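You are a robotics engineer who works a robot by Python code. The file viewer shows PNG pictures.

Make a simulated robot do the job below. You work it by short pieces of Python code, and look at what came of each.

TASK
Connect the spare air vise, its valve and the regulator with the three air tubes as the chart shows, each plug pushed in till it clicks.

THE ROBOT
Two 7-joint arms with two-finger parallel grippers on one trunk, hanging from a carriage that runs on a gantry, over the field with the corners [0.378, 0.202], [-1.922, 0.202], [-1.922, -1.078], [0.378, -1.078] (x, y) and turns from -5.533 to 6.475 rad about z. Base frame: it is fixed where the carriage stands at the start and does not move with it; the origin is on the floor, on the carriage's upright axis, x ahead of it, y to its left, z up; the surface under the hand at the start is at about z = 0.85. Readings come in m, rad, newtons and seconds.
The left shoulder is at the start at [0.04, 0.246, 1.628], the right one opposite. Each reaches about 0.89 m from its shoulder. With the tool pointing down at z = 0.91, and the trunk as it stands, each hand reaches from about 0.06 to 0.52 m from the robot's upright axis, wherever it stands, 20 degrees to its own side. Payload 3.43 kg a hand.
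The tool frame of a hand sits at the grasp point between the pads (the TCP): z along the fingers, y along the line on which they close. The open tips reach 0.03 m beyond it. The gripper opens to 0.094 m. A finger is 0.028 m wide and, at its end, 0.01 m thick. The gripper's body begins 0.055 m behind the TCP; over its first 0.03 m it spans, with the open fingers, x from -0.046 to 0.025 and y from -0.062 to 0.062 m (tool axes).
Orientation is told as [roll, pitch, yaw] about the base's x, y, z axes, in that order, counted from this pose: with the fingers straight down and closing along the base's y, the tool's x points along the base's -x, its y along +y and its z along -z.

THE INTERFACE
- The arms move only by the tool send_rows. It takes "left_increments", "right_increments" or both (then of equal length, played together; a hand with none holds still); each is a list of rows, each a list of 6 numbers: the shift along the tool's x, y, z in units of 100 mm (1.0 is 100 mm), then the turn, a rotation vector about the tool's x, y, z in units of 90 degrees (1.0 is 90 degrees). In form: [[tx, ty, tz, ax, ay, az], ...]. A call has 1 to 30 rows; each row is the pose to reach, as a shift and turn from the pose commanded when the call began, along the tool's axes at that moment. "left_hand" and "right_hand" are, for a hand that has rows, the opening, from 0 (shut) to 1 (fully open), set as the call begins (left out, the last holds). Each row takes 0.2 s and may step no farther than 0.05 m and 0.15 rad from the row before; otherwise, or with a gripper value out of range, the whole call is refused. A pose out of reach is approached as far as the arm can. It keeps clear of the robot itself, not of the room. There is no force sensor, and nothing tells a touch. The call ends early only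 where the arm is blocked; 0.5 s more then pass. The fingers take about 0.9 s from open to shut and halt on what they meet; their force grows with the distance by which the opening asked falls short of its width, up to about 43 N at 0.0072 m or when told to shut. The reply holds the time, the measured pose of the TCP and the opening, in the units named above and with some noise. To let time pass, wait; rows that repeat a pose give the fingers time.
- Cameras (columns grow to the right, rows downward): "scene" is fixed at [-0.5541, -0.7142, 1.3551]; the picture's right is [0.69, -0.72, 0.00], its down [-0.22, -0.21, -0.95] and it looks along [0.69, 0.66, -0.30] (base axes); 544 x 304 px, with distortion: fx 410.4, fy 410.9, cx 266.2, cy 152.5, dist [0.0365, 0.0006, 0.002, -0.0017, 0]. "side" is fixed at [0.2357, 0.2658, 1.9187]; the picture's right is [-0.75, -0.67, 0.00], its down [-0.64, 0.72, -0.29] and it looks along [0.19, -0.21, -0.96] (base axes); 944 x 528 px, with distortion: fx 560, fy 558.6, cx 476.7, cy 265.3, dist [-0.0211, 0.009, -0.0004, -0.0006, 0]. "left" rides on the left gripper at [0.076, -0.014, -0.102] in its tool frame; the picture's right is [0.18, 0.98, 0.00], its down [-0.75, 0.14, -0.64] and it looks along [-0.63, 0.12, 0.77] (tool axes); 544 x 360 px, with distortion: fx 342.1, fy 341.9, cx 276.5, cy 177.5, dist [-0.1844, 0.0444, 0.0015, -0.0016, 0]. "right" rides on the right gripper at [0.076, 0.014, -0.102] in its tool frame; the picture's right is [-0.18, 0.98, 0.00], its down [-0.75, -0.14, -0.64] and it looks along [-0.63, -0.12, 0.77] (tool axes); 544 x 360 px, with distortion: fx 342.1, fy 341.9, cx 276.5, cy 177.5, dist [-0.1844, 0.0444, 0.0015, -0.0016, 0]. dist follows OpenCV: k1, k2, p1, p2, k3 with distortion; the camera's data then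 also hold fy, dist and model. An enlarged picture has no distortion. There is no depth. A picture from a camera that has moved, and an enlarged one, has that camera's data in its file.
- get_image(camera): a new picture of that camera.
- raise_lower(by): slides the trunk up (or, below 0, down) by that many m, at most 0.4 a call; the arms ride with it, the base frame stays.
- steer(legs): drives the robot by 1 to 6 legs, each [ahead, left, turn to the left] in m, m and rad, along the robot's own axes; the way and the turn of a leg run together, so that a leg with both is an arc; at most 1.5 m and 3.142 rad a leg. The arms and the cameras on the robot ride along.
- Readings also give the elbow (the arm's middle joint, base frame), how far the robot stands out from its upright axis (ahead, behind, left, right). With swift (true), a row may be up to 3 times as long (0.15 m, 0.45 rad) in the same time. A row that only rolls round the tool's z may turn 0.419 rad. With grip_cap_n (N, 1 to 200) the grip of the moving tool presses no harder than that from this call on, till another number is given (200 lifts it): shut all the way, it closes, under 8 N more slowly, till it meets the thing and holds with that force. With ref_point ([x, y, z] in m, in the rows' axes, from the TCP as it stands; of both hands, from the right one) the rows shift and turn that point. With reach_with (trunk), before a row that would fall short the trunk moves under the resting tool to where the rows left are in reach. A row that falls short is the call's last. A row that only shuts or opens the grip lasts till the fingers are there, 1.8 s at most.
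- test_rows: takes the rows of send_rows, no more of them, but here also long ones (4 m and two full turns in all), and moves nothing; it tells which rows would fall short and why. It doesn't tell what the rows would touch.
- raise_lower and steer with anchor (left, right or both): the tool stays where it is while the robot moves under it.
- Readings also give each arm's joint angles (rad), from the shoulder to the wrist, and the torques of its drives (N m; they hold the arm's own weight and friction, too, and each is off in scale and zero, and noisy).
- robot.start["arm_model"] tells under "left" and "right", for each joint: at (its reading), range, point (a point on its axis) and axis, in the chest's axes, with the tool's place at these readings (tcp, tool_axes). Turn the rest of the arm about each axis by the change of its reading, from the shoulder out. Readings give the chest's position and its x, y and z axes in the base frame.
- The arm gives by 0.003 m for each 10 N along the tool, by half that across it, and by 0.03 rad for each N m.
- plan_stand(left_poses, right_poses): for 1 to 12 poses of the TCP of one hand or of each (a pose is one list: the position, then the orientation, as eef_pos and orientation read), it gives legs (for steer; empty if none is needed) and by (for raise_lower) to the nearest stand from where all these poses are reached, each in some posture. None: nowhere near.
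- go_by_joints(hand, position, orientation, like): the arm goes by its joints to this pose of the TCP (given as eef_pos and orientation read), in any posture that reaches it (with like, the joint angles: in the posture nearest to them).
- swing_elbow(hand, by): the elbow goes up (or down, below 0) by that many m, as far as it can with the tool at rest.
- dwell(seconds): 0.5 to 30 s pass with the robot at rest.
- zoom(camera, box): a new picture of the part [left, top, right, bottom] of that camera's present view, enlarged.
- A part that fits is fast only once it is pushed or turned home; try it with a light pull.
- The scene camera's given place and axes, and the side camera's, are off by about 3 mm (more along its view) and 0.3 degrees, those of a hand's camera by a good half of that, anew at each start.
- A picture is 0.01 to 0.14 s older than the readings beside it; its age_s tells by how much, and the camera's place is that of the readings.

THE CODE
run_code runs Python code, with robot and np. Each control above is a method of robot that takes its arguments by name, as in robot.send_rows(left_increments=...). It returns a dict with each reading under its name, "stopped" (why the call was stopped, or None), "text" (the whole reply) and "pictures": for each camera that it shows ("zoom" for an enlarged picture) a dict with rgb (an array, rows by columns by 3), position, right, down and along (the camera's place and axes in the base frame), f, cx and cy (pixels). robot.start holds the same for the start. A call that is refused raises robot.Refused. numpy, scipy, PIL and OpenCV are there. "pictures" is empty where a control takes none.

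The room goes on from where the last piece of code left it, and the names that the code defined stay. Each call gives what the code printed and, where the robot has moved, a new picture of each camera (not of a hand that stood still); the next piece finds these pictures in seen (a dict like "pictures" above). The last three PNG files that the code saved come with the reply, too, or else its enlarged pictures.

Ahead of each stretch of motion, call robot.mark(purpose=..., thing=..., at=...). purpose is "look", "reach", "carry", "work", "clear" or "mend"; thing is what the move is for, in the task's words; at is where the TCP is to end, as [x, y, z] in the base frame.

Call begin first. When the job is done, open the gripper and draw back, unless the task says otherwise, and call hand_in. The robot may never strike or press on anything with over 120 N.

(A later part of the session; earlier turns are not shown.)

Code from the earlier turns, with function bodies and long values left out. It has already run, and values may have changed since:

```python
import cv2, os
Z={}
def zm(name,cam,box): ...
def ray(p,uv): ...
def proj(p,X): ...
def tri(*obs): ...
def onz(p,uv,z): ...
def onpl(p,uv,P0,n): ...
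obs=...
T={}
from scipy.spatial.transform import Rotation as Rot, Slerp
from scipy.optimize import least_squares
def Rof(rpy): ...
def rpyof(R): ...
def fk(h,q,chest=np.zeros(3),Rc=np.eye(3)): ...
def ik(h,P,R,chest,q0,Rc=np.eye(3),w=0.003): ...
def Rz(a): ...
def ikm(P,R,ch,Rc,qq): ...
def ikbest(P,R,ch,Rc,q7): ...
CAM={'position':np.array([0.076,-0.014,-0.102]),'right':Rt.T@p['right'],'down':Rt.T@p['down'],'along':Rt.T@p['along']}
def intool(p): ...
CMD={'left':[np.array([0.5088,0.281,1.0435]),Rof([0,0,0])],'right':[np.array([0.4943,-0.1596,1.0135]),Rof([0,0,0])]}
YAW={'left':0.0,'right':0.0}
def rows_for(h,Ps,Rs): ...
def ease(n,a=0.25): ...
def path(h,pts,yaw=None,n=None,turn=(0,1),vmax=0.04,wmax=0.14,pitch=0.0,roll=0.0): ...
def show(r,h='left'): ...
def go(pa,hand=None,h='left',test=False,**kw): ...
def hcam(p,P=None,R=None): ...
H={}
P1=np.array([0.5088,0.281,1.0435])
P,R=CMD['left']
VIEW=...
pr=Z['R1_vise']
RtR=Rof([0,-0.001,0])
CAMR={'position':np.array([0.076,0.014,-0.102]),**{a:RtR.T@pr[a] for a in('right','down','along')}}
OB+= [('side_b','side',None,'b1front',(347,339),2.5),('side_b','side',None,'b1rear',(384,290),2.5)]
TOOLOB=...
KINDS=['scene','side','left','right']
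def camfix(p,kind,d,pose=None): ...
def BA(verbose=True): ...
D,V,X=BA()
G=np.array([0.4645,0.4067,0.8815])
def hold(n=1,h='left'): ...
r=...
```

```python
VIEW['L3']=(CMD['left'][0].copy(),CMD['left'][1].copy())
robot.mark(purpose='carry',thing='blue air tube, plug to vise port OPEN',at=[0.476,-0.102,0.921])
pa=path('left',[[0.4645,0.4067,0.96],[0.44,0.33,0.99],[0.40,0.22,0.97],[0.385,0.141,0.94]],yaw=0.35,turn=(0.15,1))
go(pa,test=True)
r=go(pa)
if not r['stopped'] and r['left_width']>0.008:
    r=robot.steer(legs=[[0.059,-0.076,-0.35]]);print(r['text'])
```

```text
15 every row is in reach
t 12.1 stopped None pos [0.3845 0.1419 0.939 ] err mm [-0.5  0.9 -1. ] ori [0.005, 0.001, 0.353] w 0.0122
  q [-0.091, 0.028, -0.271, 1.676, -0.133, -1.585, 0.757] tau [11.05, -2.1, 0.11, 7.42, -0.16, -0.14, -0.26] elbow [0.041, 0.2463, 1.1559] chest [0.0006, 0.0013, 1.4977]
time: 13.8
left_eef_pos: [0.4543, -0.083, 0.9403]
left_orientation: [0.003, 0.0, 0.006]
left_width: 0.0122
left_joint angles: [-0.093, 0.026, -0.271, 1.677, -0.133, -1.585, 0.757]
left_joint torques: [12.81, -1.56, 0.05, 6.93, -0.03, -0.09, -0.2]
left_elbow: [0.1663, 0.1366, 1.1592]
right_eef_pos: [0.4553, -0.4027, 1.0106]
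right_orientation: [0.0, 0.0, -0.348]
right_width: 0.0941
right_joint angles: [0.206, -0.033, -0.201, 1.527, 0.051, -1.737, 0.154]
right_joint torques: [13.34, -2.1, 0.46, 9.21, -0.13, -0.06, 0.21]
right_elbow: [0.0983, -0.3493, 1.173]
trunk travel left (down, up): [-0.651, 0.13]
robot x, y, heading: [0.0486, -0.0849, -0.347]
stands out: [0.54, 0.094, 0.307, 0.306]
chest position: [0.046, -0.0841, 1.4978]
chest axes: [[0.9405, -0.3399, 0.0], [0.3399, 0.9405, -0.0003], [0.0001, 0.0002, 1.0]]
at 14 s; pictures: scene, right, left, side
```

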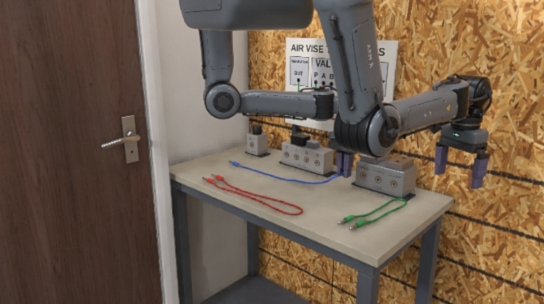

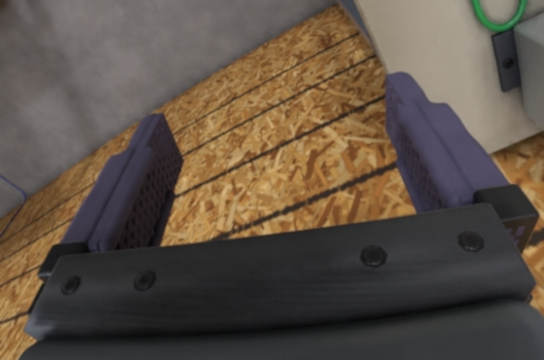

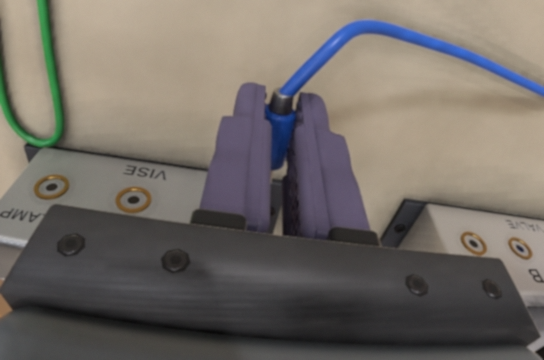

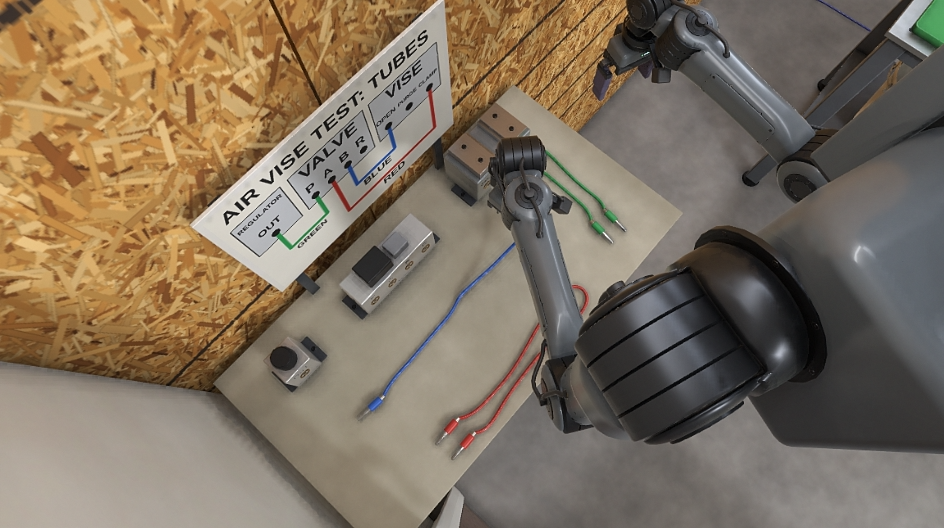

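```python
base=np.array([0.0465,-0.085,0]);Rb=Rz(-0.347)
Pn=base+Rb@CMD['left'][0];print(Pn)
CMD['left']=[np.array([0.4555,-0.0838,0.9405]),Rof([0,0,0.003])];YAW['left']=0.003
VIEW['L4']=(CMD['left'][0].copy(),CMD['left'][1].copy())
zm('sc4','scene',[325,150,415,200]);zm('L4_a','left',[20,150,170,230]);zm('L4_b','left',[200,70,380,230]);
```

```text
[ 0.4565 -0.0833  0.94  ]
sc4 {'position': array([-0.5541, -0.7142,  1.3551]), 'right': array([ 0.6905, -0.7233,  0.    ]), 'down': array([-0.2183, -0.2084, -0.9534]), 'along': array([ 0.6896,  0.6583, -0.3018]), 'f': 2490.3, 'cx': -356.6, 'cy': 17.7, 'age_s': 0.036} (307, 544, 3)
L4_a {'position': array([ 0.3781, -0.097 ,  1.0442]), 'right': array([-0.1911,  0.9815,  0.0031]), 'down': array([0.7532, 0.1446, 0.6417]), 'along': array([ 0.6294,  0.125 , -0.7669]), 'f': 1040.7, 'cx': 873.4, 'cy': 137.6, 'age_s': 0.029} (358, 544, 3)
L4_b {'position': array([ 0.3781, -0.097 ,  1.0442]), 'right': array([-0.1911,  0.9815,  0.0031]), 'down': array([0.7532, 0.1446, 0.6417]), 'along': array([ 0.6294,  0.125 , -0.7669]), 'f': 740.3, 'cx': 240.4, 'cy': 242.1, 'age_s': 0.029} (358, 544, 3)
at 14 s; pictures: 050_zoom.png, 051_zoom.png, 052_zoom.png
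```

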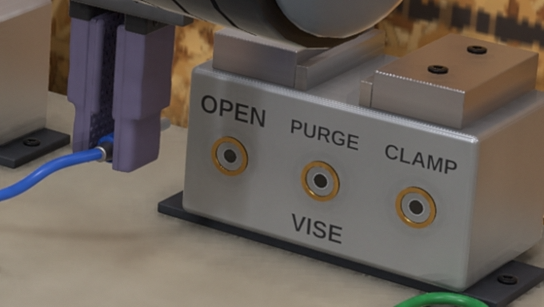

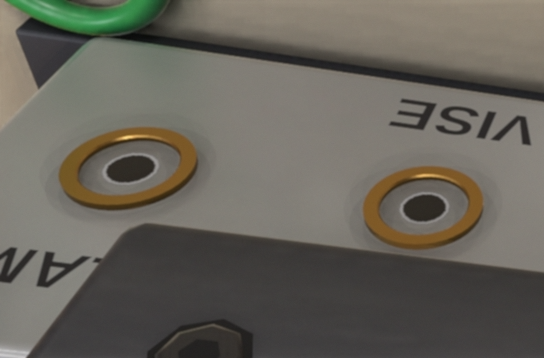

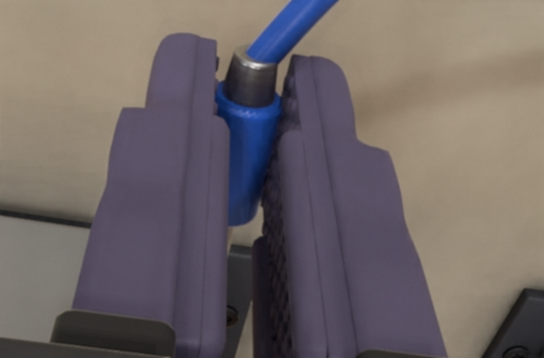

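```python
def hole(name,uv,rad):
    im=Z[name]['rgb'].astype(np.float32).mean(2);u,v=map(int,np.round(uv))
    sub=cv2.resize(im[max(v-rad,0):v+rad+1,max(u-rad,0):u+rad+1],None,fx=4,fy=4,interpolation=cv2.INTER_CUBIC)
    cy_,cx_=4*(v-max(v-rad,0))+2,4*(u-max(u-rad,0))+2
    lo=sub[cy_-3:cy_+3,cx_-3:cx_+3].mean();hi=np.percentile(sub,80)
    n,lab=cv2.connectedComponents((sub<(lo+hi)/2).astype(np.uint8))
    ys,xs=np.nonzero(lab==lab[cy_,cx_])
    return np.array([(xs.mean()+.5)/4-.5+max(u-rad,0),(ys.mean()+.5)/4-.5+max(v-rad,0)]),len(xs)/16
for nm,k,uv,rad in [('L4_a','PURGE',(425,208),35),('L4_a','CLAMP',(132,169),38),('sc4','OPEN',(230,156),11),('sc4','PURGE',(321,181),11),('sc4','CLAMP',(416,207),11)]:
    c,a=hole(nm,uv,rad);print(nm,k,c,a)
    OB.append((nm,'left' if nm[0]=='L' else 'scene','L4' if nm[0]=='L' else None,k,tuple(c),1.0 if nm[0]=='L' else 0.5))
Z['L4_full']=seen['left'];Z['L3_full']=None
zm('L4_c','left',[440,205,544,275])
zm('sc4b','scene',[330,160,370,185])
```

```text
L4_a PURGE [423.9382 207.6214] 842.3125
L4_a CLAMP [130.1522 168.5157] 933.875
sc4 OPEN [229.6618 155.5761] 124.6875
sc4 PURGE [320.0425 180.5282] 133.3125
sc4 CLAMP [415.6236 206.7617] 144.5
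L4_c {'position': array([ 0.3781, -0.097 ,  1.0442]), 'right': array([-0.1911,  0.9815,  0.0031]), 'down': array([0.7532, 0.1446, 0.6417]), 'along': array([ 0.6294,  0.125 , -0.7669]), 'f': 1347.1, 'cx': -675.8, 'cy': -98.5, 'age_s': 0.029} (358, 544, 3)
sc4b {'position': array([-0.5541, -0.7142,  1.3551]), 'right': array([ 0.6905, -0.7233,  0.    ]), 'down': array([-0.2183, -0.2084, -0.9534]), 'along': array([ 0.6896,  0.6583, -0.3018]), 'f': 5042.7, 'cx': -756.6, 'cy': -91.5, 'age_s': 0.036} (307, 544, 3)
at 14 s; pictures: 053_zoom.png, 054_zoom.png
```

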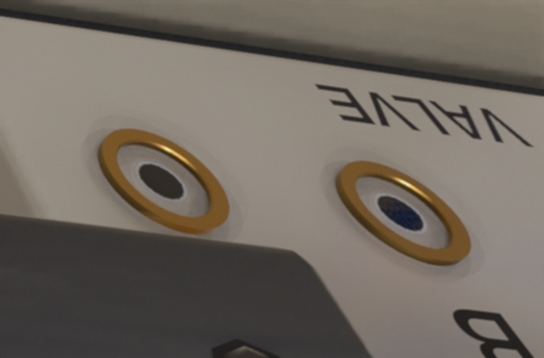

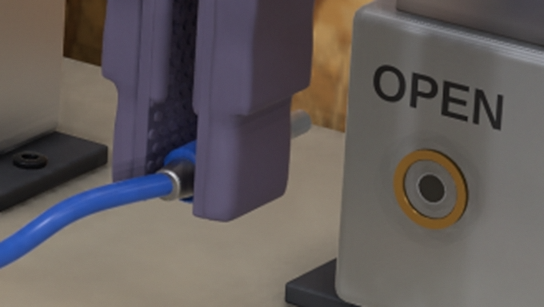

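```python
for nm,k,uv,rad in [('L4_c','R',(162,181),35),('L4_c','B',(401,212),35)]:
    c,a=hole(nm,uv,rad);print(nm,k,c,a);OB.append((nm,'left','L4',k,tuple(c),1.3))
c,a=hole('sc4b',(431,188),22);print(c,a);OB.append(('sc4b','scene',None,'OPEN',tuple(c),1.0))
RAD={'sc_reg':7,'sc_valve':8,'sc_vise':11,'L1_valve':18,'L1_out':14,'R1_vise':19,'L2_out':36}
for i,o in enumerate(OB):
    if o[3].isupper() and o[0] in RAD:
        c,a=hole(o[0],o[4],RAD[o[0]]);d=c-np.array(o[4]);print(o[0],o[3],d.round(1),a)
        if np.abs(d).max()<2.5: OB[i]=(*o[:4],tuple(c),0.6 if o[1]=='scene' else 1.0)
D,V,X=BA()
def fitplug(ob,prior=(-0.0195,0,0.0243)):
    # returns body-front point, axis (tool frame); ob: (picture, kind, view, distance behind the body front, up, uv, sigma)
    def un(x): 
        a=Rot.from_rotvec([0,x[3],x[4]]).apply([-1,0,0]);return x[:3],a
    def f(x):
        F,a=un(x);res=[]
        for n,k,v,s_,up,uv,sg in ob:
            pt=F-a*s_+np.array([0,0,-up]);res+=list((proj(camfix(Z[n],k,D[k],V[v]),V[v][0]+V[v][1]@pt)-uv)/sg)
        return np.r_[res,(x[:3]-prior)/np.array([.002,.0005,.002]),x[3]/0.03,x[4]/0.01]
    s=least_squares(f,np.r_[prior,0,0],x_scale=0.001);print('res',f(s.x).round(1));return un(s.x)
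F,a=fitplug([('L4_b','left','L4',0.034,0,(256,57),2),('L4_b','left','L4',0.026,0,(249,99),3),('L4_b','left','L4',0.0005,0.007,(238,224),3),('sc4b','scene','L4',0.034,0,(171,184),2),('sc4b','scene','L4',-0.027,0,(301,124),2)])
print(F,a,F+0.03*a)
```

```text
L4_c R [160.7713 181.1941] 954.4375
L4_c B [399.9683 213.0047] 864.625
[431.2269 188.0558] 537.75
sc_reg OUT [-0.1 -0.6] 61.4375
sc_valve P [-0.4 -0.2] 76.5
sc_valve A [-0.6 -0.1] 82.9375
sc_valve B [-0.8 -0.2] 88.9375
sc_valve R [-0.3 -0.7] 95.25
sc_vise OPEN [-0.5 -0.2] 123.1875
sc_vise PURGE [-0.9 -0.7] 134.0625
sc_vise CLAMP [-0.2 -0.4] 143.3125
L1_valve B [ 1.5 -0.3] 197.3125
L1_valve A [ 0.  -0.1] 189.5625
L1_valve P [-0.2 -0.5] 173.625
L1_out OUT [-0.2 -0.8] 143.125
R1_vise OPEN [-0.4 -0.9] 262.375
R1_vise PURGE [-0.8 -0.7] 238.25
R1_vise CLAMP [ 0.5 -0.2] 209.375
L2_out OUT [-0.5  0.1] 981.1875
scene [ 0.3  0.4 -1.2 -0.5  2.6  3.6]
side [ 0.6 -0.5  0.1 -1.5  1.1  1. ]
left [ 0.3 -0.2  5.5 -1.8  2.2 -3.1]
right [ 0.6 -0.4  2.5  0.3  0.5  0.1]
L1 [ 0.9 -0.8  0. ]
R1 [ 0.3 -0.3 -0.1]
L2 [ 0.   0.5 -0.4]
L3 [0. 0. 0.]
L4 [-1.5  0.9  0.5]
A [0.5327 0.1689 0.8952]
B [0.5328 0.1227 0.8951]
CLAMP [ 0.5328 -0.2062  0.8953]
OPEN [ 0.5327 -0.1023  0.8952]
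OUT [0.5329 0.3961 0.8951]
P [0.5327 0.2149 0.8952]
PURGE [ 0.5329 -0.1541  0.8952]
R [0.5326 0.0767 0.8953]
b1back [0.4661 0.392  0.8569]
b1front [0.4622 0.4259 0.857 ]
b1rear [0.4653 0.4005 0.857 ]
b1tip [0.4589 0.4554 0.8569]
b2back [0.4277 0.3887 0.8569]
b2tip [0.4205 0.4513 0.8568]
g1back [ 0.334  -0.1966  0.8569]
g1tip [ 0.2711 -0.1878  0.8569]
g2back [ 0.3297 -0.234   0.8568]
g2tip [ 0.2664 -0.2249  0.8569]
r1tip [0.2739 0.3324 0.8568]
r2tip [0.2346 0.3318 0.8568]
rms 0.34461280513314485 tool [ 0.2 -0.1 -0.5 -0.2 -0.2 -0.2 -0.3  1.  -0.2  0.6 -0.7  0.3 -0.7 -0.1]
res [-0.4  1.  -0.8 -0.3 -5.   0.9 -3.   0.7 -1.4  0.1 -0.   1.5  0.3  0.3 -0.4]
[-0.0195  0.0007  0.0249] [-1.      0.0038  0.0075] [-0.0495  0.0009  0.0251]
at 14 s; pictures: none, as the robot has not moved
```

```python
print(rpyof(V['L4'][1]))
CMD['left']=[V['L4'][0].copy(),Rof([0.002,0,0.005])];YAW['left']=0.005
pre=np.array([X['OPEN'][0]-0.0495-0.005,X['OPEN'][1]-0.0007,X['OPEN'][2]+0.025])
r=go(path('left',[[0.462,pre[1],pre[2]],pre],yaw=0.0,n=5))
VIEW['L5']=(CMD['left'][0].copy(),CMD['left'][1].copy())
zm('sc5','scene',[340,162,380,187]);zm('L5_a','left',[50,130,330,240]);
```

```text
[0.0013 0.0001 0.0054]
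t 15.2 stopped None pos [ 0.4788 -0.1037  0.9194] err mm [ 0.6 -0.7 -0.8] ori [0.003, 0.0, 0.006] w 0.0122
  q [0.005, 0.007, -0.286, 1.517, -0.12, -1.522, 0.763] tau [14.32, -2.75, 0.66, 7.13, -0.18, -0.06, -0.3] elbow [0.1932, 0.1175, 1.1582] chest [0.0462, -0.0842, 1.4978]
sc5 {'position': array([-0.5541, -0.7142,  1.3551]), 'right': array([ 0.6905, -0.7233,  0.    ]), 'down': array([-0.2183, -0.2084, -0.9534]), 'along': array([ 0.6896,  0.6583, -0.3018]), 'f': 5042.7, 'cx': -878.8, 'cy': -115.5, 'age_s': 0.016} (307, 544, 3)
L5_a {'position': array([ 0.4025, -0.1179,  1.0217]), 'right': array([-0.1914,  0.9815,  0.0052]), 'down': array([0.7527, 0.1433, 0.6425]), 'along': array([ 0.6299,  0.1269, -0.7663]), 'f': 616.6, 'cx': 446.5, 'cy': 164.9, 'age_s': 0.042} (358, 544, 3)
at 15 s; pictures: scene, left, side, 056_zoom.png, 057_zoom.png
```

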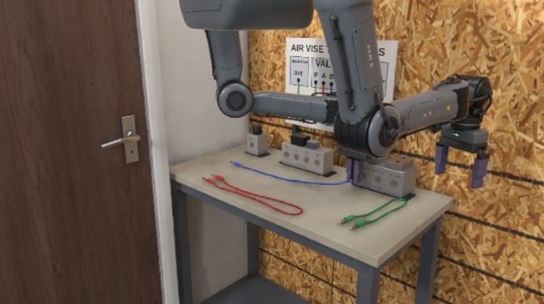

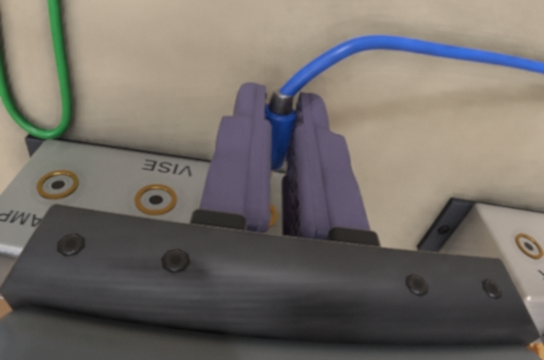

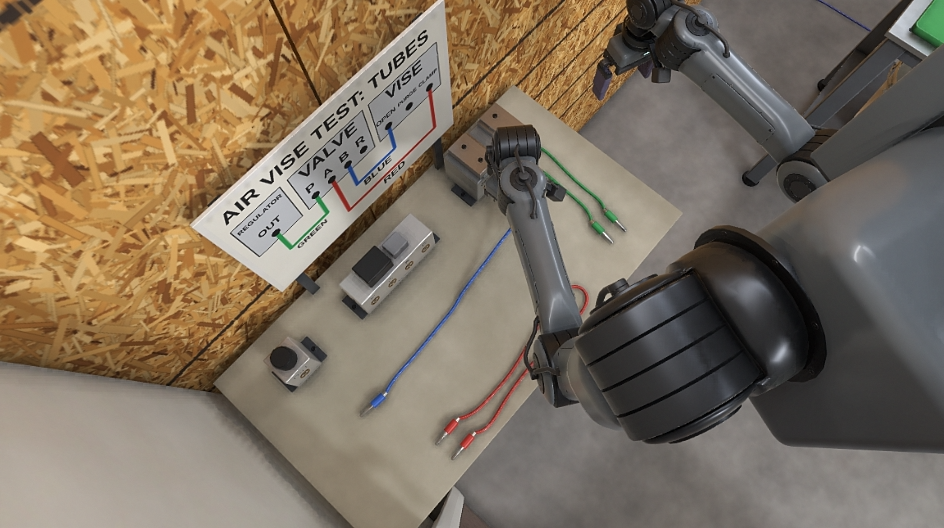

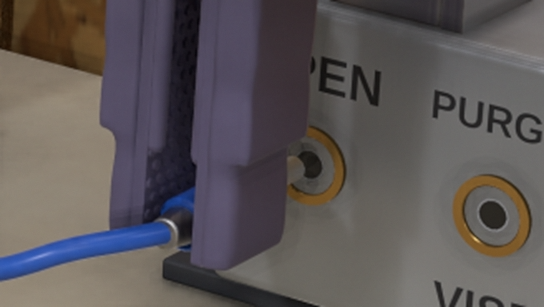

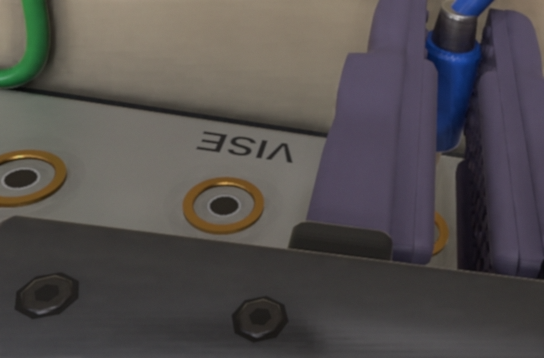

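```python
def fitview(hob,sob,F,a,reading=None):
    # hob: (picture, port, uv, sigma) in the hand camera; sob: (picture, distance behind body front, uv, sigma) in the scene camera
    P0,R0_=CMD['left']
    Rr=R0_ if reading is None else Rof(reading)
    def un(x): return P0+x[:3],Rot.from_rotvec(x[3:]).as_matrix()@Rr
    def f(x):
        P,R=un(x);res=[]
        for n,k,uv,s in hob: res+=list((proj(camfix(Z[n],'left',D['left'],(P,R)),X[k] if isinstance(k,str) else k)-uv)/s)
        for n,s_,uv,s in sob: res+=list((proj(camfix(Z[n],'scene',D['scene']),P+R@(F-a*s_))-uv)/s)
        return np.r_[res,x[:3]/0.001,x[3:]/0.003]
    s=least_squares(f,np.zeros(6),x_scale=0.001);P,R=un(s.x)
    print('res',f(s.x).round(1),'dP',(s.x[:3]*1000).round(1),'rpy',rpyof(R))
    return P,R
h1,_=hole('L5_a',(224,205),22);h2,_=hole('L5_a',(21,179),20)
P,R=fitview([('L5_a','PURGE',h1,0.7),('L5_a','CLAMP',h2,1)],[('sc5',0.034,(168,232),2),('sc5',-0.027,(295,169),2)],F,a,[0.003,0,0.006])
tip=P+R@(F+0.03*a);print('tip-port mm',((tip-X['OPEN'])*1000).round(1),'axis',R@a)
print(proj(camfix(Z['sc5'],'scene',D['scene']),X['OPEN']),proj(camfix(Z['sc5'],'scene',D['scene']),X['OPEN']-[0.008,0,0]))
```

```text
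res [ 0.5 -0.6  0.1 -0.2 -1.4  0.9 -0.9  1.   0.9 -0.4  0.1  0.7  0.4 -0.1] dP [ 0.9 -0.4  0.1] rpy [0.005  0.0011 0.0057]
tip-port mm [-4.1  0.2 -0.1] axis [ 0.9999  0.0096 -0.0086]
[308.3717 163.6312] [291.9179 171.7574]
at 15 s; pictures: none, as the robot has not moved
```

```python
def force(r,r0,h='left'):
    q=np.array(r[h+'_joint angles']);Rc=np.array(r['chest axes']).T;ch=np.array(r['chest position'])
    p,R,pts=fk(h,q,ch,Rc);p=p+R@np.array([-0.02,0,0.025]);J=[]
    for i in range(7):
        dq=q.copy();dq[i]+=1e-5;p2,R2,_=fk(h,dq,ch,Rc);J.append((p2+R2@np.array([-0.02,0,0.025])-p)/1e-5)
    J=np.array(J);dt=np.array(r[h+'_joint torques'])-np.array(r0[h+'_joint torques'])
    w=1/np.array([1.2,1.0,0.5,0.5,0.12,0.12,0.1])
    return np.linalg.lstsq(J*w[:,None],dt*w,rcond=None)[0].round(1)
rfree=r;pre=CMD['left'][0].copy()
robot.mark(purpose='work',thing='blue air tube, push plug into vise port OPEN',at=list(pre+[0.035,0,0]))
r=go(path('left',[pre+[0.027,0,0]],n=6));print('force by hand',force(r,rfree))
zm('sc6','scene',[340,162,380,187]);zm('L6','left',[100,70,340,240]);
```

```text
t 16.7 stopped None pos [ 0.5019 -0.103   0.918 ] err mm [-3.3 -0.  -2.2] ori [0.005, 0.007, 0.009] w 0.0122
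  q [0.068, -0.009, -0.246, 1.442, -0.131, -1.517, 0.733] tau [20.1, -2.47, 0.73, 7.76, -0.01, 0.67, -0.26] elbow [0.2106, 0.1039, 1.1593] chest [0.0456, -0.0841, 1.4977]
force by hand [ 3.9 -1.   0.5]
sc6 {'position': array([-0.5541, -0.7142,  1.3551]), 'right': array([ 0.6905, -0.7233,  0.    ]), 'down': array([-0.2183, -0.2084, -0.9534]), 'along': array([ 0.6896,  0.6583, -0.3018]), 'f': 5042.7, 'cx': -878.8, 'cy': -115.5, 'age_s': 0.045} (307, 544, 3)
L6 {'position': array([ 0.427 , -0.1169,  1.0214]), 'right': array([-0.192 ,  0.9814,  0.004 ]), 'down': array([0.7561, 0.1453, 0.6381]), 'along': array([ 0.6256,  0.1256, -0.77  ]), 'f': 674.6, 'cx': 394.1, 'cy': 228.1, 'age_s': 0.037} (358, 544, 3)
at 17 s; pictures: scene, left, side, 060_zoom.png, 061_zoom.png
```

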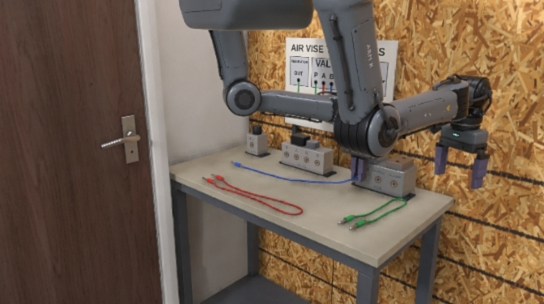

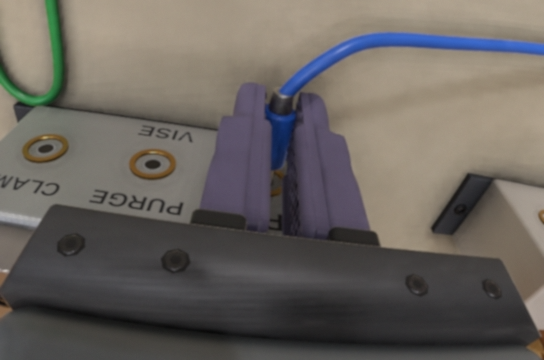

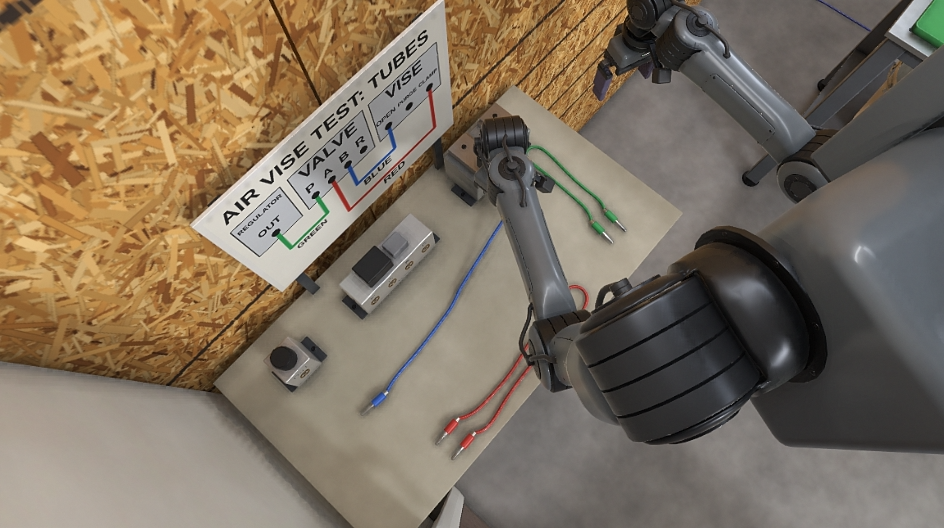

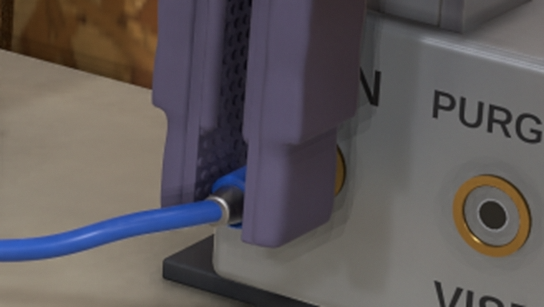

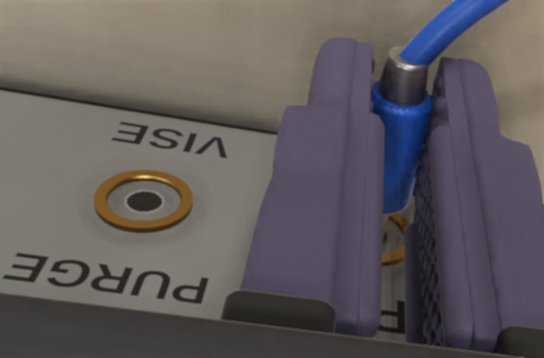

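```python
def fitview(hob,sob,F,a,r):
    P0=np.array(r['left_eef_pos']);Rr=Rof(r['left_orientation'])
    def un(x): return P0+x[:3],Rot.from_rotvec(x[3:]).as_matrix()@Rr
    def f(x):
        P,R=un(x);res=[]
        for n,k,uv,s in hob: res+=list((proj(camfix(Z[n],'left',D['left'],(P,R)),X[k] if isinstance(k,str) else k)-uv)/s)
        for n,s_,uv,s in sob: res+=list((proj(camfix(Z[n],'scene',D['scene']),P+R@(F-a*s_))-uv)/s)
        return np.r_[res,x[:3]/0.001,x[3:]/0.002]
    s=least_squares(f,np.zeros(6),x_scale=0.001);P,R=un(s.x)
    print('res',f(s.x).round(1),'dP',(s.x[:3]*1000).round(1),'rpy',rpyof(R))
    return P,R
P,R=fitview([('L6','PURGE',hole('L6',(143,201),24)[0],0.7)],[('sc6',0.034,(219,208),2)],F,a,r)
print('front-port mm',((P+R@F-X['OPEN'])*1000).round(1))
r=go(path('left',[pre+[0.039,0,0]],n=4));print('force by hand',force(r,rfree))
zm('sc7','scene',[340,162,380,187]);zm('L7','left',[100,70,340,240]);
```

```text
res [ 0.4 -0.4 -1.7  1.7  0.9 -0.1  1.3  0.2  0.2 -0. ] dP [ 0.9 -0.1  1.3] rpy [0.0054 0.0074 0.009 ]
front-port mm [-10.6   0.2  -0.9]
t 17.7 stopped None pos [ 0.5119 -0.102   0.9195] err mm [-5.3  1.  -0.7] ori [0.005, 0.013, 0.005] w 0.0122
  q [0.096, -0.017, -0.229, 1.408, -0.138, -1.52, 0.717] tau [25.4, -2.68, 0.9, 9.0, 0.1, 2.06, -0.37] elbow [0.2157, 0.1003, 1.1664] chest [0.0448, -0.0831, 1.4978]
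force by hand [10.1 -3.9 -0.3]
sc7 {'position': array([-0.5541, -0.7142,  1.3551]), 'right': array([ 0.6905, -0.7233,  0.    ]), 'down': array([-0.2183, -0.2084, -0.9534]), 'along': array([ 0.6896,  0.6583, -0.3018]), 'f': 5042.7, 'cx': -878.8, 'cy': -115.5, 'age_s': 0.042} (307, 544, 3)
L7 {'position': array([ 0.4369, -0.1166,  1.0227]), 'right': array([-0.1864,  0.9825,  0.0087]), 'down': array([0.763 , 0.1392, 0.6312]), 'along': array([ 0.6189,  0.1243, -0.7755]), 'f': 674.6, 'cx': 394.1, 'cy': 228.1, 'age_s': 0.035} (358, 544, 3)
at 18 s; pictures: scene, left, side, 064_zoom.png, 065_zoom.png
```

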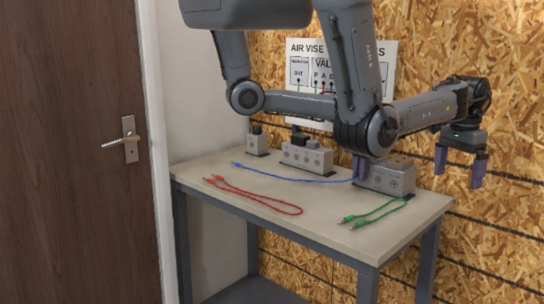

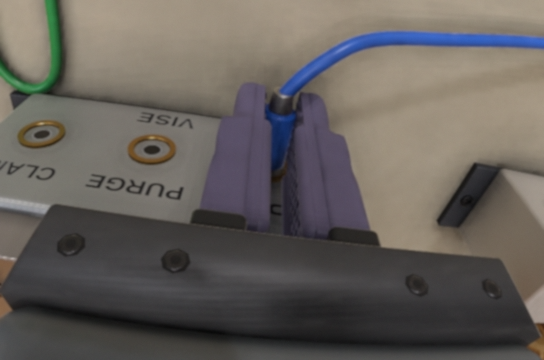

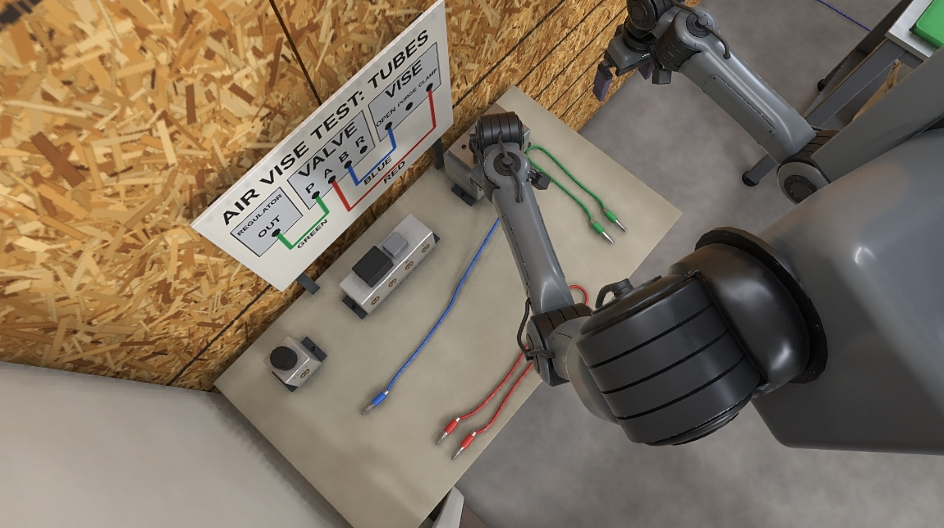

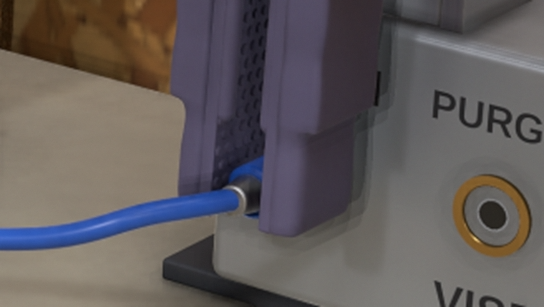

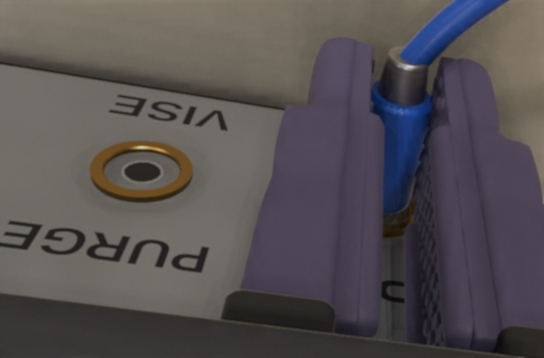

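```python
P,R=fitview([('L7','PURGE',hole('L7',(142,171),24)[0],0.7)],[('sc7',0.034,(235,198),2)],F,a,r)
print('front-port mm',((P+R@F-X['OPEN'])*1000).round(1))
zm('L7b','left',[245,140,315,200]);
```

```text
res [ 0.2 -0.5 -1.4  1.3 -0.6 -0.8  0.2  0.2  0.2 -0.2] dP [-0.6 -0.8  0.2] rpy [0.0054 0.0134 0.0046]
front-port mm [-2.3  0.4 -0.6]
L7b {'position': array([ 0.4369, -0.1166,  1.0227]), 'right': array([-0.1864,  0.9825,  0.0087]), 'down': array([0.763 , 0.1392, 0.6312]), 'along': array([ 0.6189,  0.1243, -0.7755]), 'f': 2032.5, 'cx': 250.7, 'cy': 224.1, 'age_s': 0.035} (358, 544, 3)
at 18 s; pictures: 067_zoom.png
```

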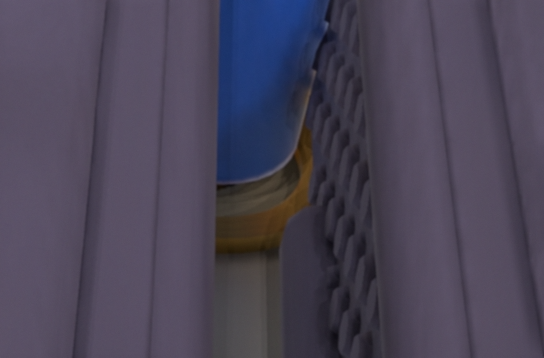

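```python
r=go(path('left',[pre+[0.045,0,0]],n=3));print('force by hand',force(r,rfree))
zm('L8','left',[100,70,340,240]);zm('sc8','scene',[340,162,380,187]);zm('L8b','left',[245,140,315,200]);
P,R=fitview([('L8','PURGE',hole('L8',(142,166),24)[0],0.7)],[],F,a,r)
print('front-port mm',((P+R@F-X['OPEN'])*1000).round(1))
```

```text
t 18.5 stopped None pos [ 0.5151 -0.1023  0.9187] err mm [-8.1  0.7 -1.5] ori [0.006, 0.017, 0.001] w 0.0123
  q [0.11, -0.019, -0.22, 1.393, -0.141, -1.52, 0.71] tau [27.55, -0.99, 2.01, 8.32, 0.36, 3.0, -0.36] elbow [0.2246, 0.0957, 1.1655] chest [0.0435, -0.0836, 1.4975]
force by hand [15.9 -4.2 -5.4]
L8 {'position': array([ 0.4406, -0.1171,  1.0236]), 'right': array([-0.1847,  0.9828,  0.0104]), 'down': array([0.7642, 0.137 , 0.6302]), 'along': array([ 0.618 ,  0.1244, -0.7763]), 'f': 674.6, 'cx': 394.1, 'cy': 228.1, 'age_s': 0.032} (358, 544, 3)
sc8 {'position': array([-0.5541, -0.7142,  1.3551]), 'right': array([ 0.6905, -0.7233,  0.    ]), 'down': array([-0.2183, -0.2084, -0.9534]), 'along': array([ 0.6896,  0.6583, -0.3018]), 'f': 5042.7, 'cx': -878.8, 'cy': -115.5, 'age_s': 0.04} (307, 544, 3)
L8b {'position': array([ 0.4406, -0.1171,  1.0236]), 'right': array([-0.1847,  0.9828,  0.0104]), 'down': array([0.7642, 0.137 , 0.6302]), 'along': array([ 0.618 ,  0.1244, -0.7763]), 'f': 2032.5, 'cx': 250.7, 'cy': 224.1, 'age_s': 0.032} (358, 544, 3)
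res [-0.1  0.1  0.5 -0.4  0.5 -0.1 -0.   0. ] dP [ 0.5 -0.4  0.5] rpy [0.0059 0.0169 0.0011]
front-port mm [ 1.9  0.5 -1.2]
at 18 s; pictures: scene, left, side, 069_zoom.png, 070_zoom.png, 071_zoom.png
```

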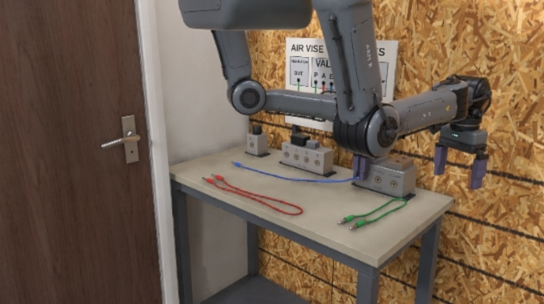

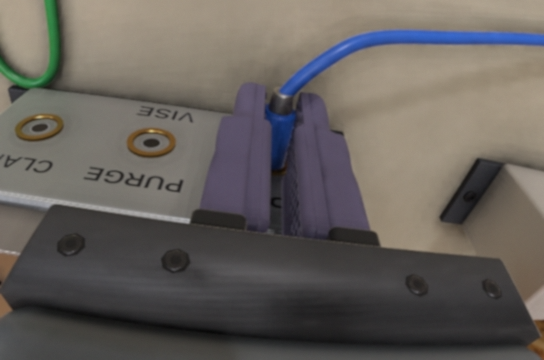

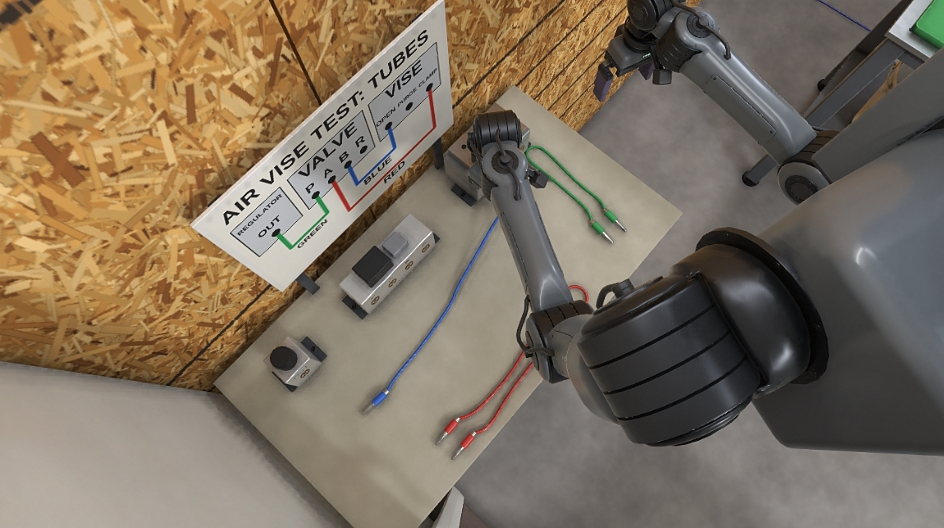

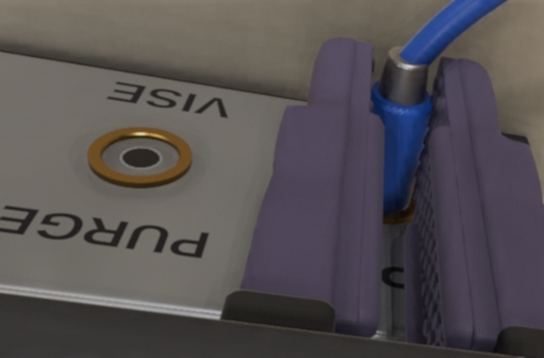

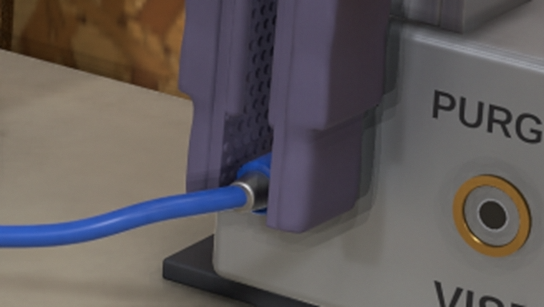

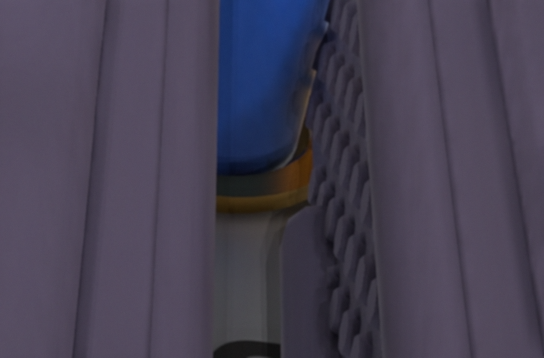

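```python
robot.mark(purpose='work',thing='blue air tube, light pull on the plug in OPEN',at=list(pre+[0.030,0,0]))
r=go(path('left',[pre+[0.030,0,0]],n=4));print('force by hand',force(r,rfree))
zm('L9','left',[100,70,340,240]);zm('sc9','scene',[340,162,380,187]);zm('L9b','left',[245,140,315,200]);
P,R=fitview([('L9','PURGE',hole('L9',(142,164),30)[0],0.7)],[],F,a,r)
print('front-port mm',((P+R@F-X['OPEN'])*1000).round(1))
```

```text
t 19.7 stopped None pos [ 0.5125 -0.1018  0.9187] err mm [ 4.3  1.2 -1.5] ori [0.0, 0.002, 0.003] w 0.0122
  q [0.084, -0.012, -0.234, 1.421, -0.133, -1.504, 0.719] tau [13.56, -5.21, -1.82, 7.55, -0.68, -0.98, -0.25] elbow [0.2191, 0.1022, 1.1636] chest [0.0455, -0.085, 1.4981]
force by hand [-7.2 -1.3  5.3]
L9 {'position': array([ 0.4361, -0.1152,  1.0209]), 'right': array([-0.188 ,  0.9821, -0.0022]), 'down': array([0.7521, 0.1453, 0.6429]), 'along': array([ 0.6317,  0.1192, -0.766 ]), 'f': 674.6, 'cx': 394.1, 'cy': 228.1, 'age_s': 0.029} (358, 544, 3)
sc9 {'position': array([-0.5541, -0.7142,  1.3551]), 'right': array([ 0.6905, -0.7233,  0.    ]), 'down': array([-0.2183, -0.2084, -0.9534]), 'along': array([ 0.6896,  0.6583, -0.3018]), 'f': 5042.7, 'cx': -878.8, 'cy': -115.5, 'age_s': 0.036} (307, 544, 3)
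L9b {'position': array([ 0.4361, -0.1152,  1.0209]), 'right': array([-0.188 ,  0.9821, -0.0022]), 'down': array([0.7521, 0.1453, 0.6429]), 'along': array([ 0.6317,  0.1192, -0.766 ]), 'f': 2032.5, 'cx': 250.7, 'cy': 224.1, 'age_s': 0.029} (358, 544, 3)
res [-0.1  0.2  0.9 -0.7  0.9 -0.1 -0.1  0.1] dP [ 0.9 -0.7  0.9] rpy [-0.0003  0.0018  0.0031]
front-port mm [ 0.2  0.6 -0.5]
at 20 s; pictures: scene, right, side, 074_zoom.png, 075_zoom.png, 076_zoom.png
```

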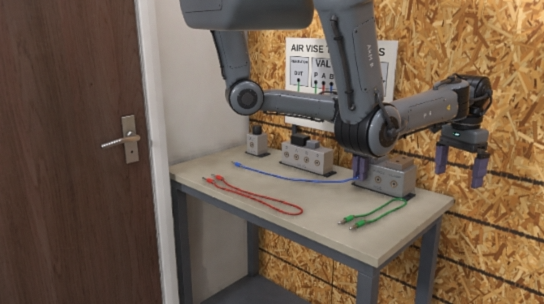

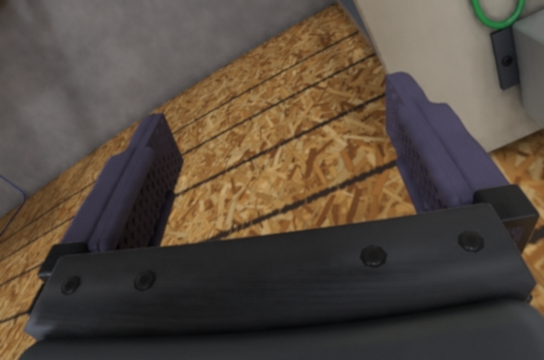

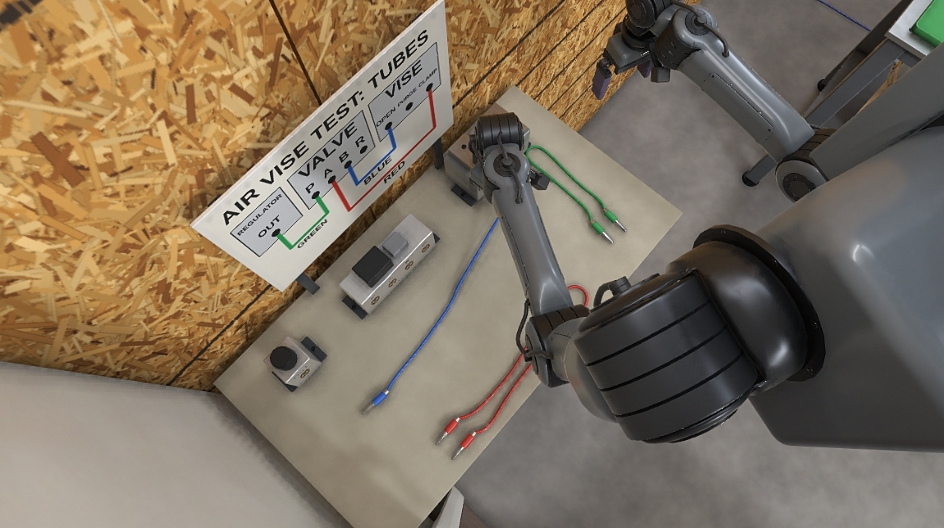

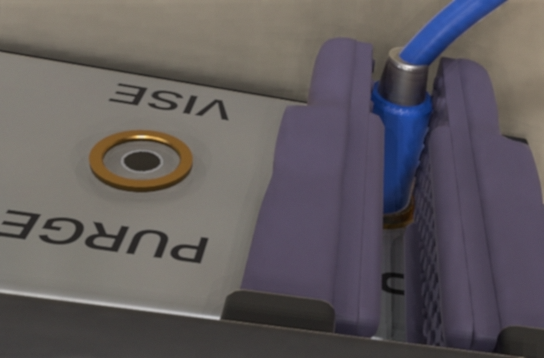

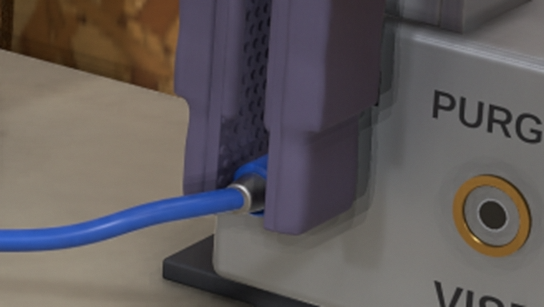

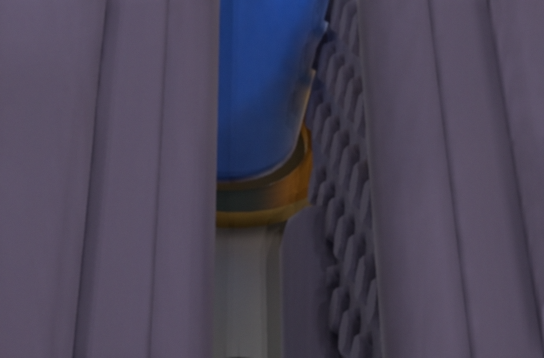

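```python
robot.mark(purpose='work',thing='blue air tube, light pull on the plug in OPEN',at=list(pre+[0.027,0,0]))
r=go(path('left',[pre+[0.027,0,0]],n=2));print('force by hand',force(r,rfree))
zm('L10','left',[100,70,340,240]);zm('sc10','scene',[340,162,380,187]);zm('L10b','left',[245,140,315,200]);
P,R=fitview([('L10','PURGE',hole('L10',(142,164),30)[0],0.7)],[],F,a,r)
print('front-port mm',((P+R@F-X['OPEN'])*1000).round(1))
```

```text
t 20.2 stopped None pos [ 0.5112 -0.1019  0.9175] err mm [ 6.   1.1 -2.7] ori [0.0, 0.0, 0.003] w 0.0122
  q [0.079, -0.01, -0.237, 1.428, -0.133, -1.504, 0.719] tau [12.49, -4.94, -1.45, 7.4, -0.66, -1.31, -0.31] elbow [0.2174, 0.1054, 1.1641] chest [0.0454, -0.0851, 1.4982]
force by hand [-8.4 -0.1  5.8]
L10 {'position': array([ 0.4349, -0.1155,  1.0204]), 'right': array([-0.186 ,  0.9826, -0.0019]), 'down': array([0.7518, 0.1436, 0.6435]), 'along': array([ 0.6326,  0.1181, -0.7654]), 'f': 674.6, 'cx': 394.1, 'cy': 228.1, 'age_s': 0.044} (358, 544, 3)
sc10 {'position': array([-0.5541, -0.7142,  1.3551]), 'right': array([ 0.6905, -0.7233,  0.    ]), 'down': array([-0.2183, -0.2084, -0.9534]), 'along': array([ 0.6896,  0.6583, -0.3018]), 'f': 5042.7, 'cx': -878.8, 'cy': -115.5, 'age_s': 0.018} (307, 544, 3)
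L10b {'position': array([ 0.4349, -0.1155,  1.0204]), 'right': array([-0.186 ,  0.9826, -0.0019]), 'down': array([0.7518, 0.1436, 0.6435]), 'along': array([ 0.6326,  0.1181, -0.7654]), 'f': 2032.5, 'cx': 250.7, 'cy': 224.1, 'age_s': 0.044} (358, 544, 3)
res [-0.2  0.2  1.1 -0.9  1.1 -0.2 -0.1  0.1] dP [ 1.1 -0.9  1.1] rpy [-0.0003 -0.0002  0.0032]
front-port mm [-0.9  0.3 -1.4]
at 20 s; pictures: scene, side, 079_zoom.png, 080_zoom.png, 081_zoom.png
```

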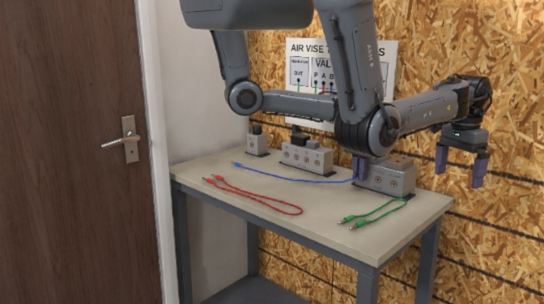

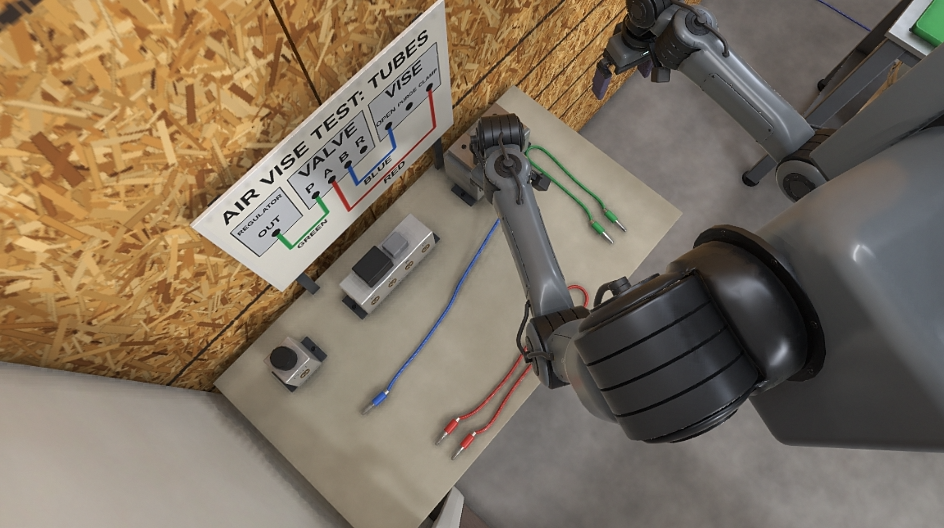

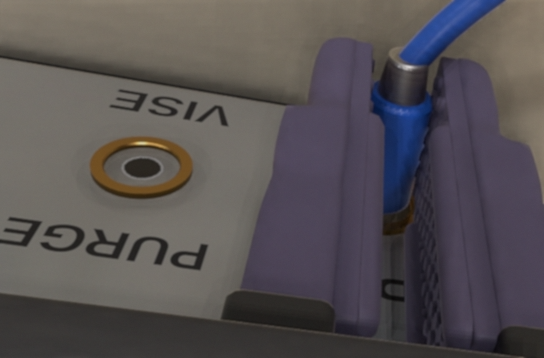

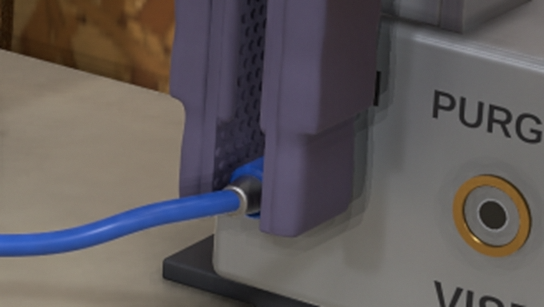

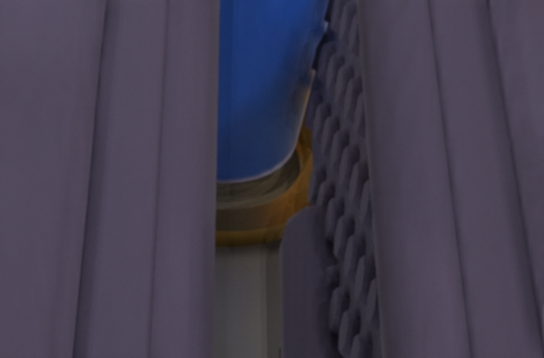

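```python
robot.mark(purpose='work',thing='blue air tube, press plug home in OPEN',at=list(pre+[0.037,0,0]))
r=go(path('left',[pre+[0.053,0,0]],n=6,pitch=-0.015));print('force by hand',force(r,rfree))
zm('L11','left',[100,70,340,240]);zm('sc11','scene',[340,162,380,187]);zm('L11b','left',[245,140,315,200]);
print(hole('L11',(140,155),30))
P,R=fitview([('L11','PURGE',hole('L11',(140,155),30)[0],0.7)],[],F,a,r)
print('front-port mm',((P+R@F-X['OPEN'])*1000).round(1))
```

```text
t 21.7 stopped None pos [ 0.5158 -0.1015  0.918 ] err mm [-15.4   1.5  -2.2] ori [0.004, 0.023, -0.001] w 0.0123
  q [0.117, -0.023, -0.209, 1.384, -0.143, -1.522, 0.7] tau [33.63, 2.39, 3.9, 9.62, 0.87, 4.47, -0.28] elbow [0.2288, 0.0949, 1.166] chest [0.0418, -0.0848, 1.4982]
force by hand [25.4 -3.6 -6.9]
L11 {'position': array([ 0.4422, -0.1169,  1.0221]), 'right': array([-0.1814,  0.9834,  0.0088]), 'down': array([0.7682, 0.1361, 0.6256]), 'along': array([ 0.6141,  0.1202, -0.7801]), 'f': 674.6, 'cx': 394.1, 'cy': 228.1, 'age_s': 0.023} (358, 544, 3)
sc11 {'position': array([-0.5541, -0.7142,  1.3551]), 'right': array([ 0.6905, -0.7233,  0.    ]), 'down': array([-0.2183, -0.2084, -0.9534]), 'along': array([ 0.6896,  0.6583, -0.3018]), 'f': 5042.7, 'cx': -878.8, 'cy': -115.5, 'age_s': 0.031} (307, 544, 3)
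L11b {'position': array([ 0.4422, -0.1169,  1.0221]), 'right': array([-0.1814,  0.9834,  0.0088]), 'down': array([0.7682, 0.1361, 0.6256]), 'along': array([ 0.6141,  0.1202, -0.7801]), 'f': 2032.5, 'cx': 250.7, 'cy': 224.1, 'age_s': 0.023} (358, 544, 3)
(array([139.0889, 157.4702]), 517.0)
res [-0.2  0.1  0.4 -1.   0.6 -0.1 -0.   0. ] dP [ 0.4 -1.   0.6] rpy [ 0.0038  0.0229 -0.001 ]
front-port mm [ 2.4  0.6 -1.9]
at 22 s; pictures: scene, right, left, side, 084_zoom.png, 085_zoom.png, 086_zoom.png
```

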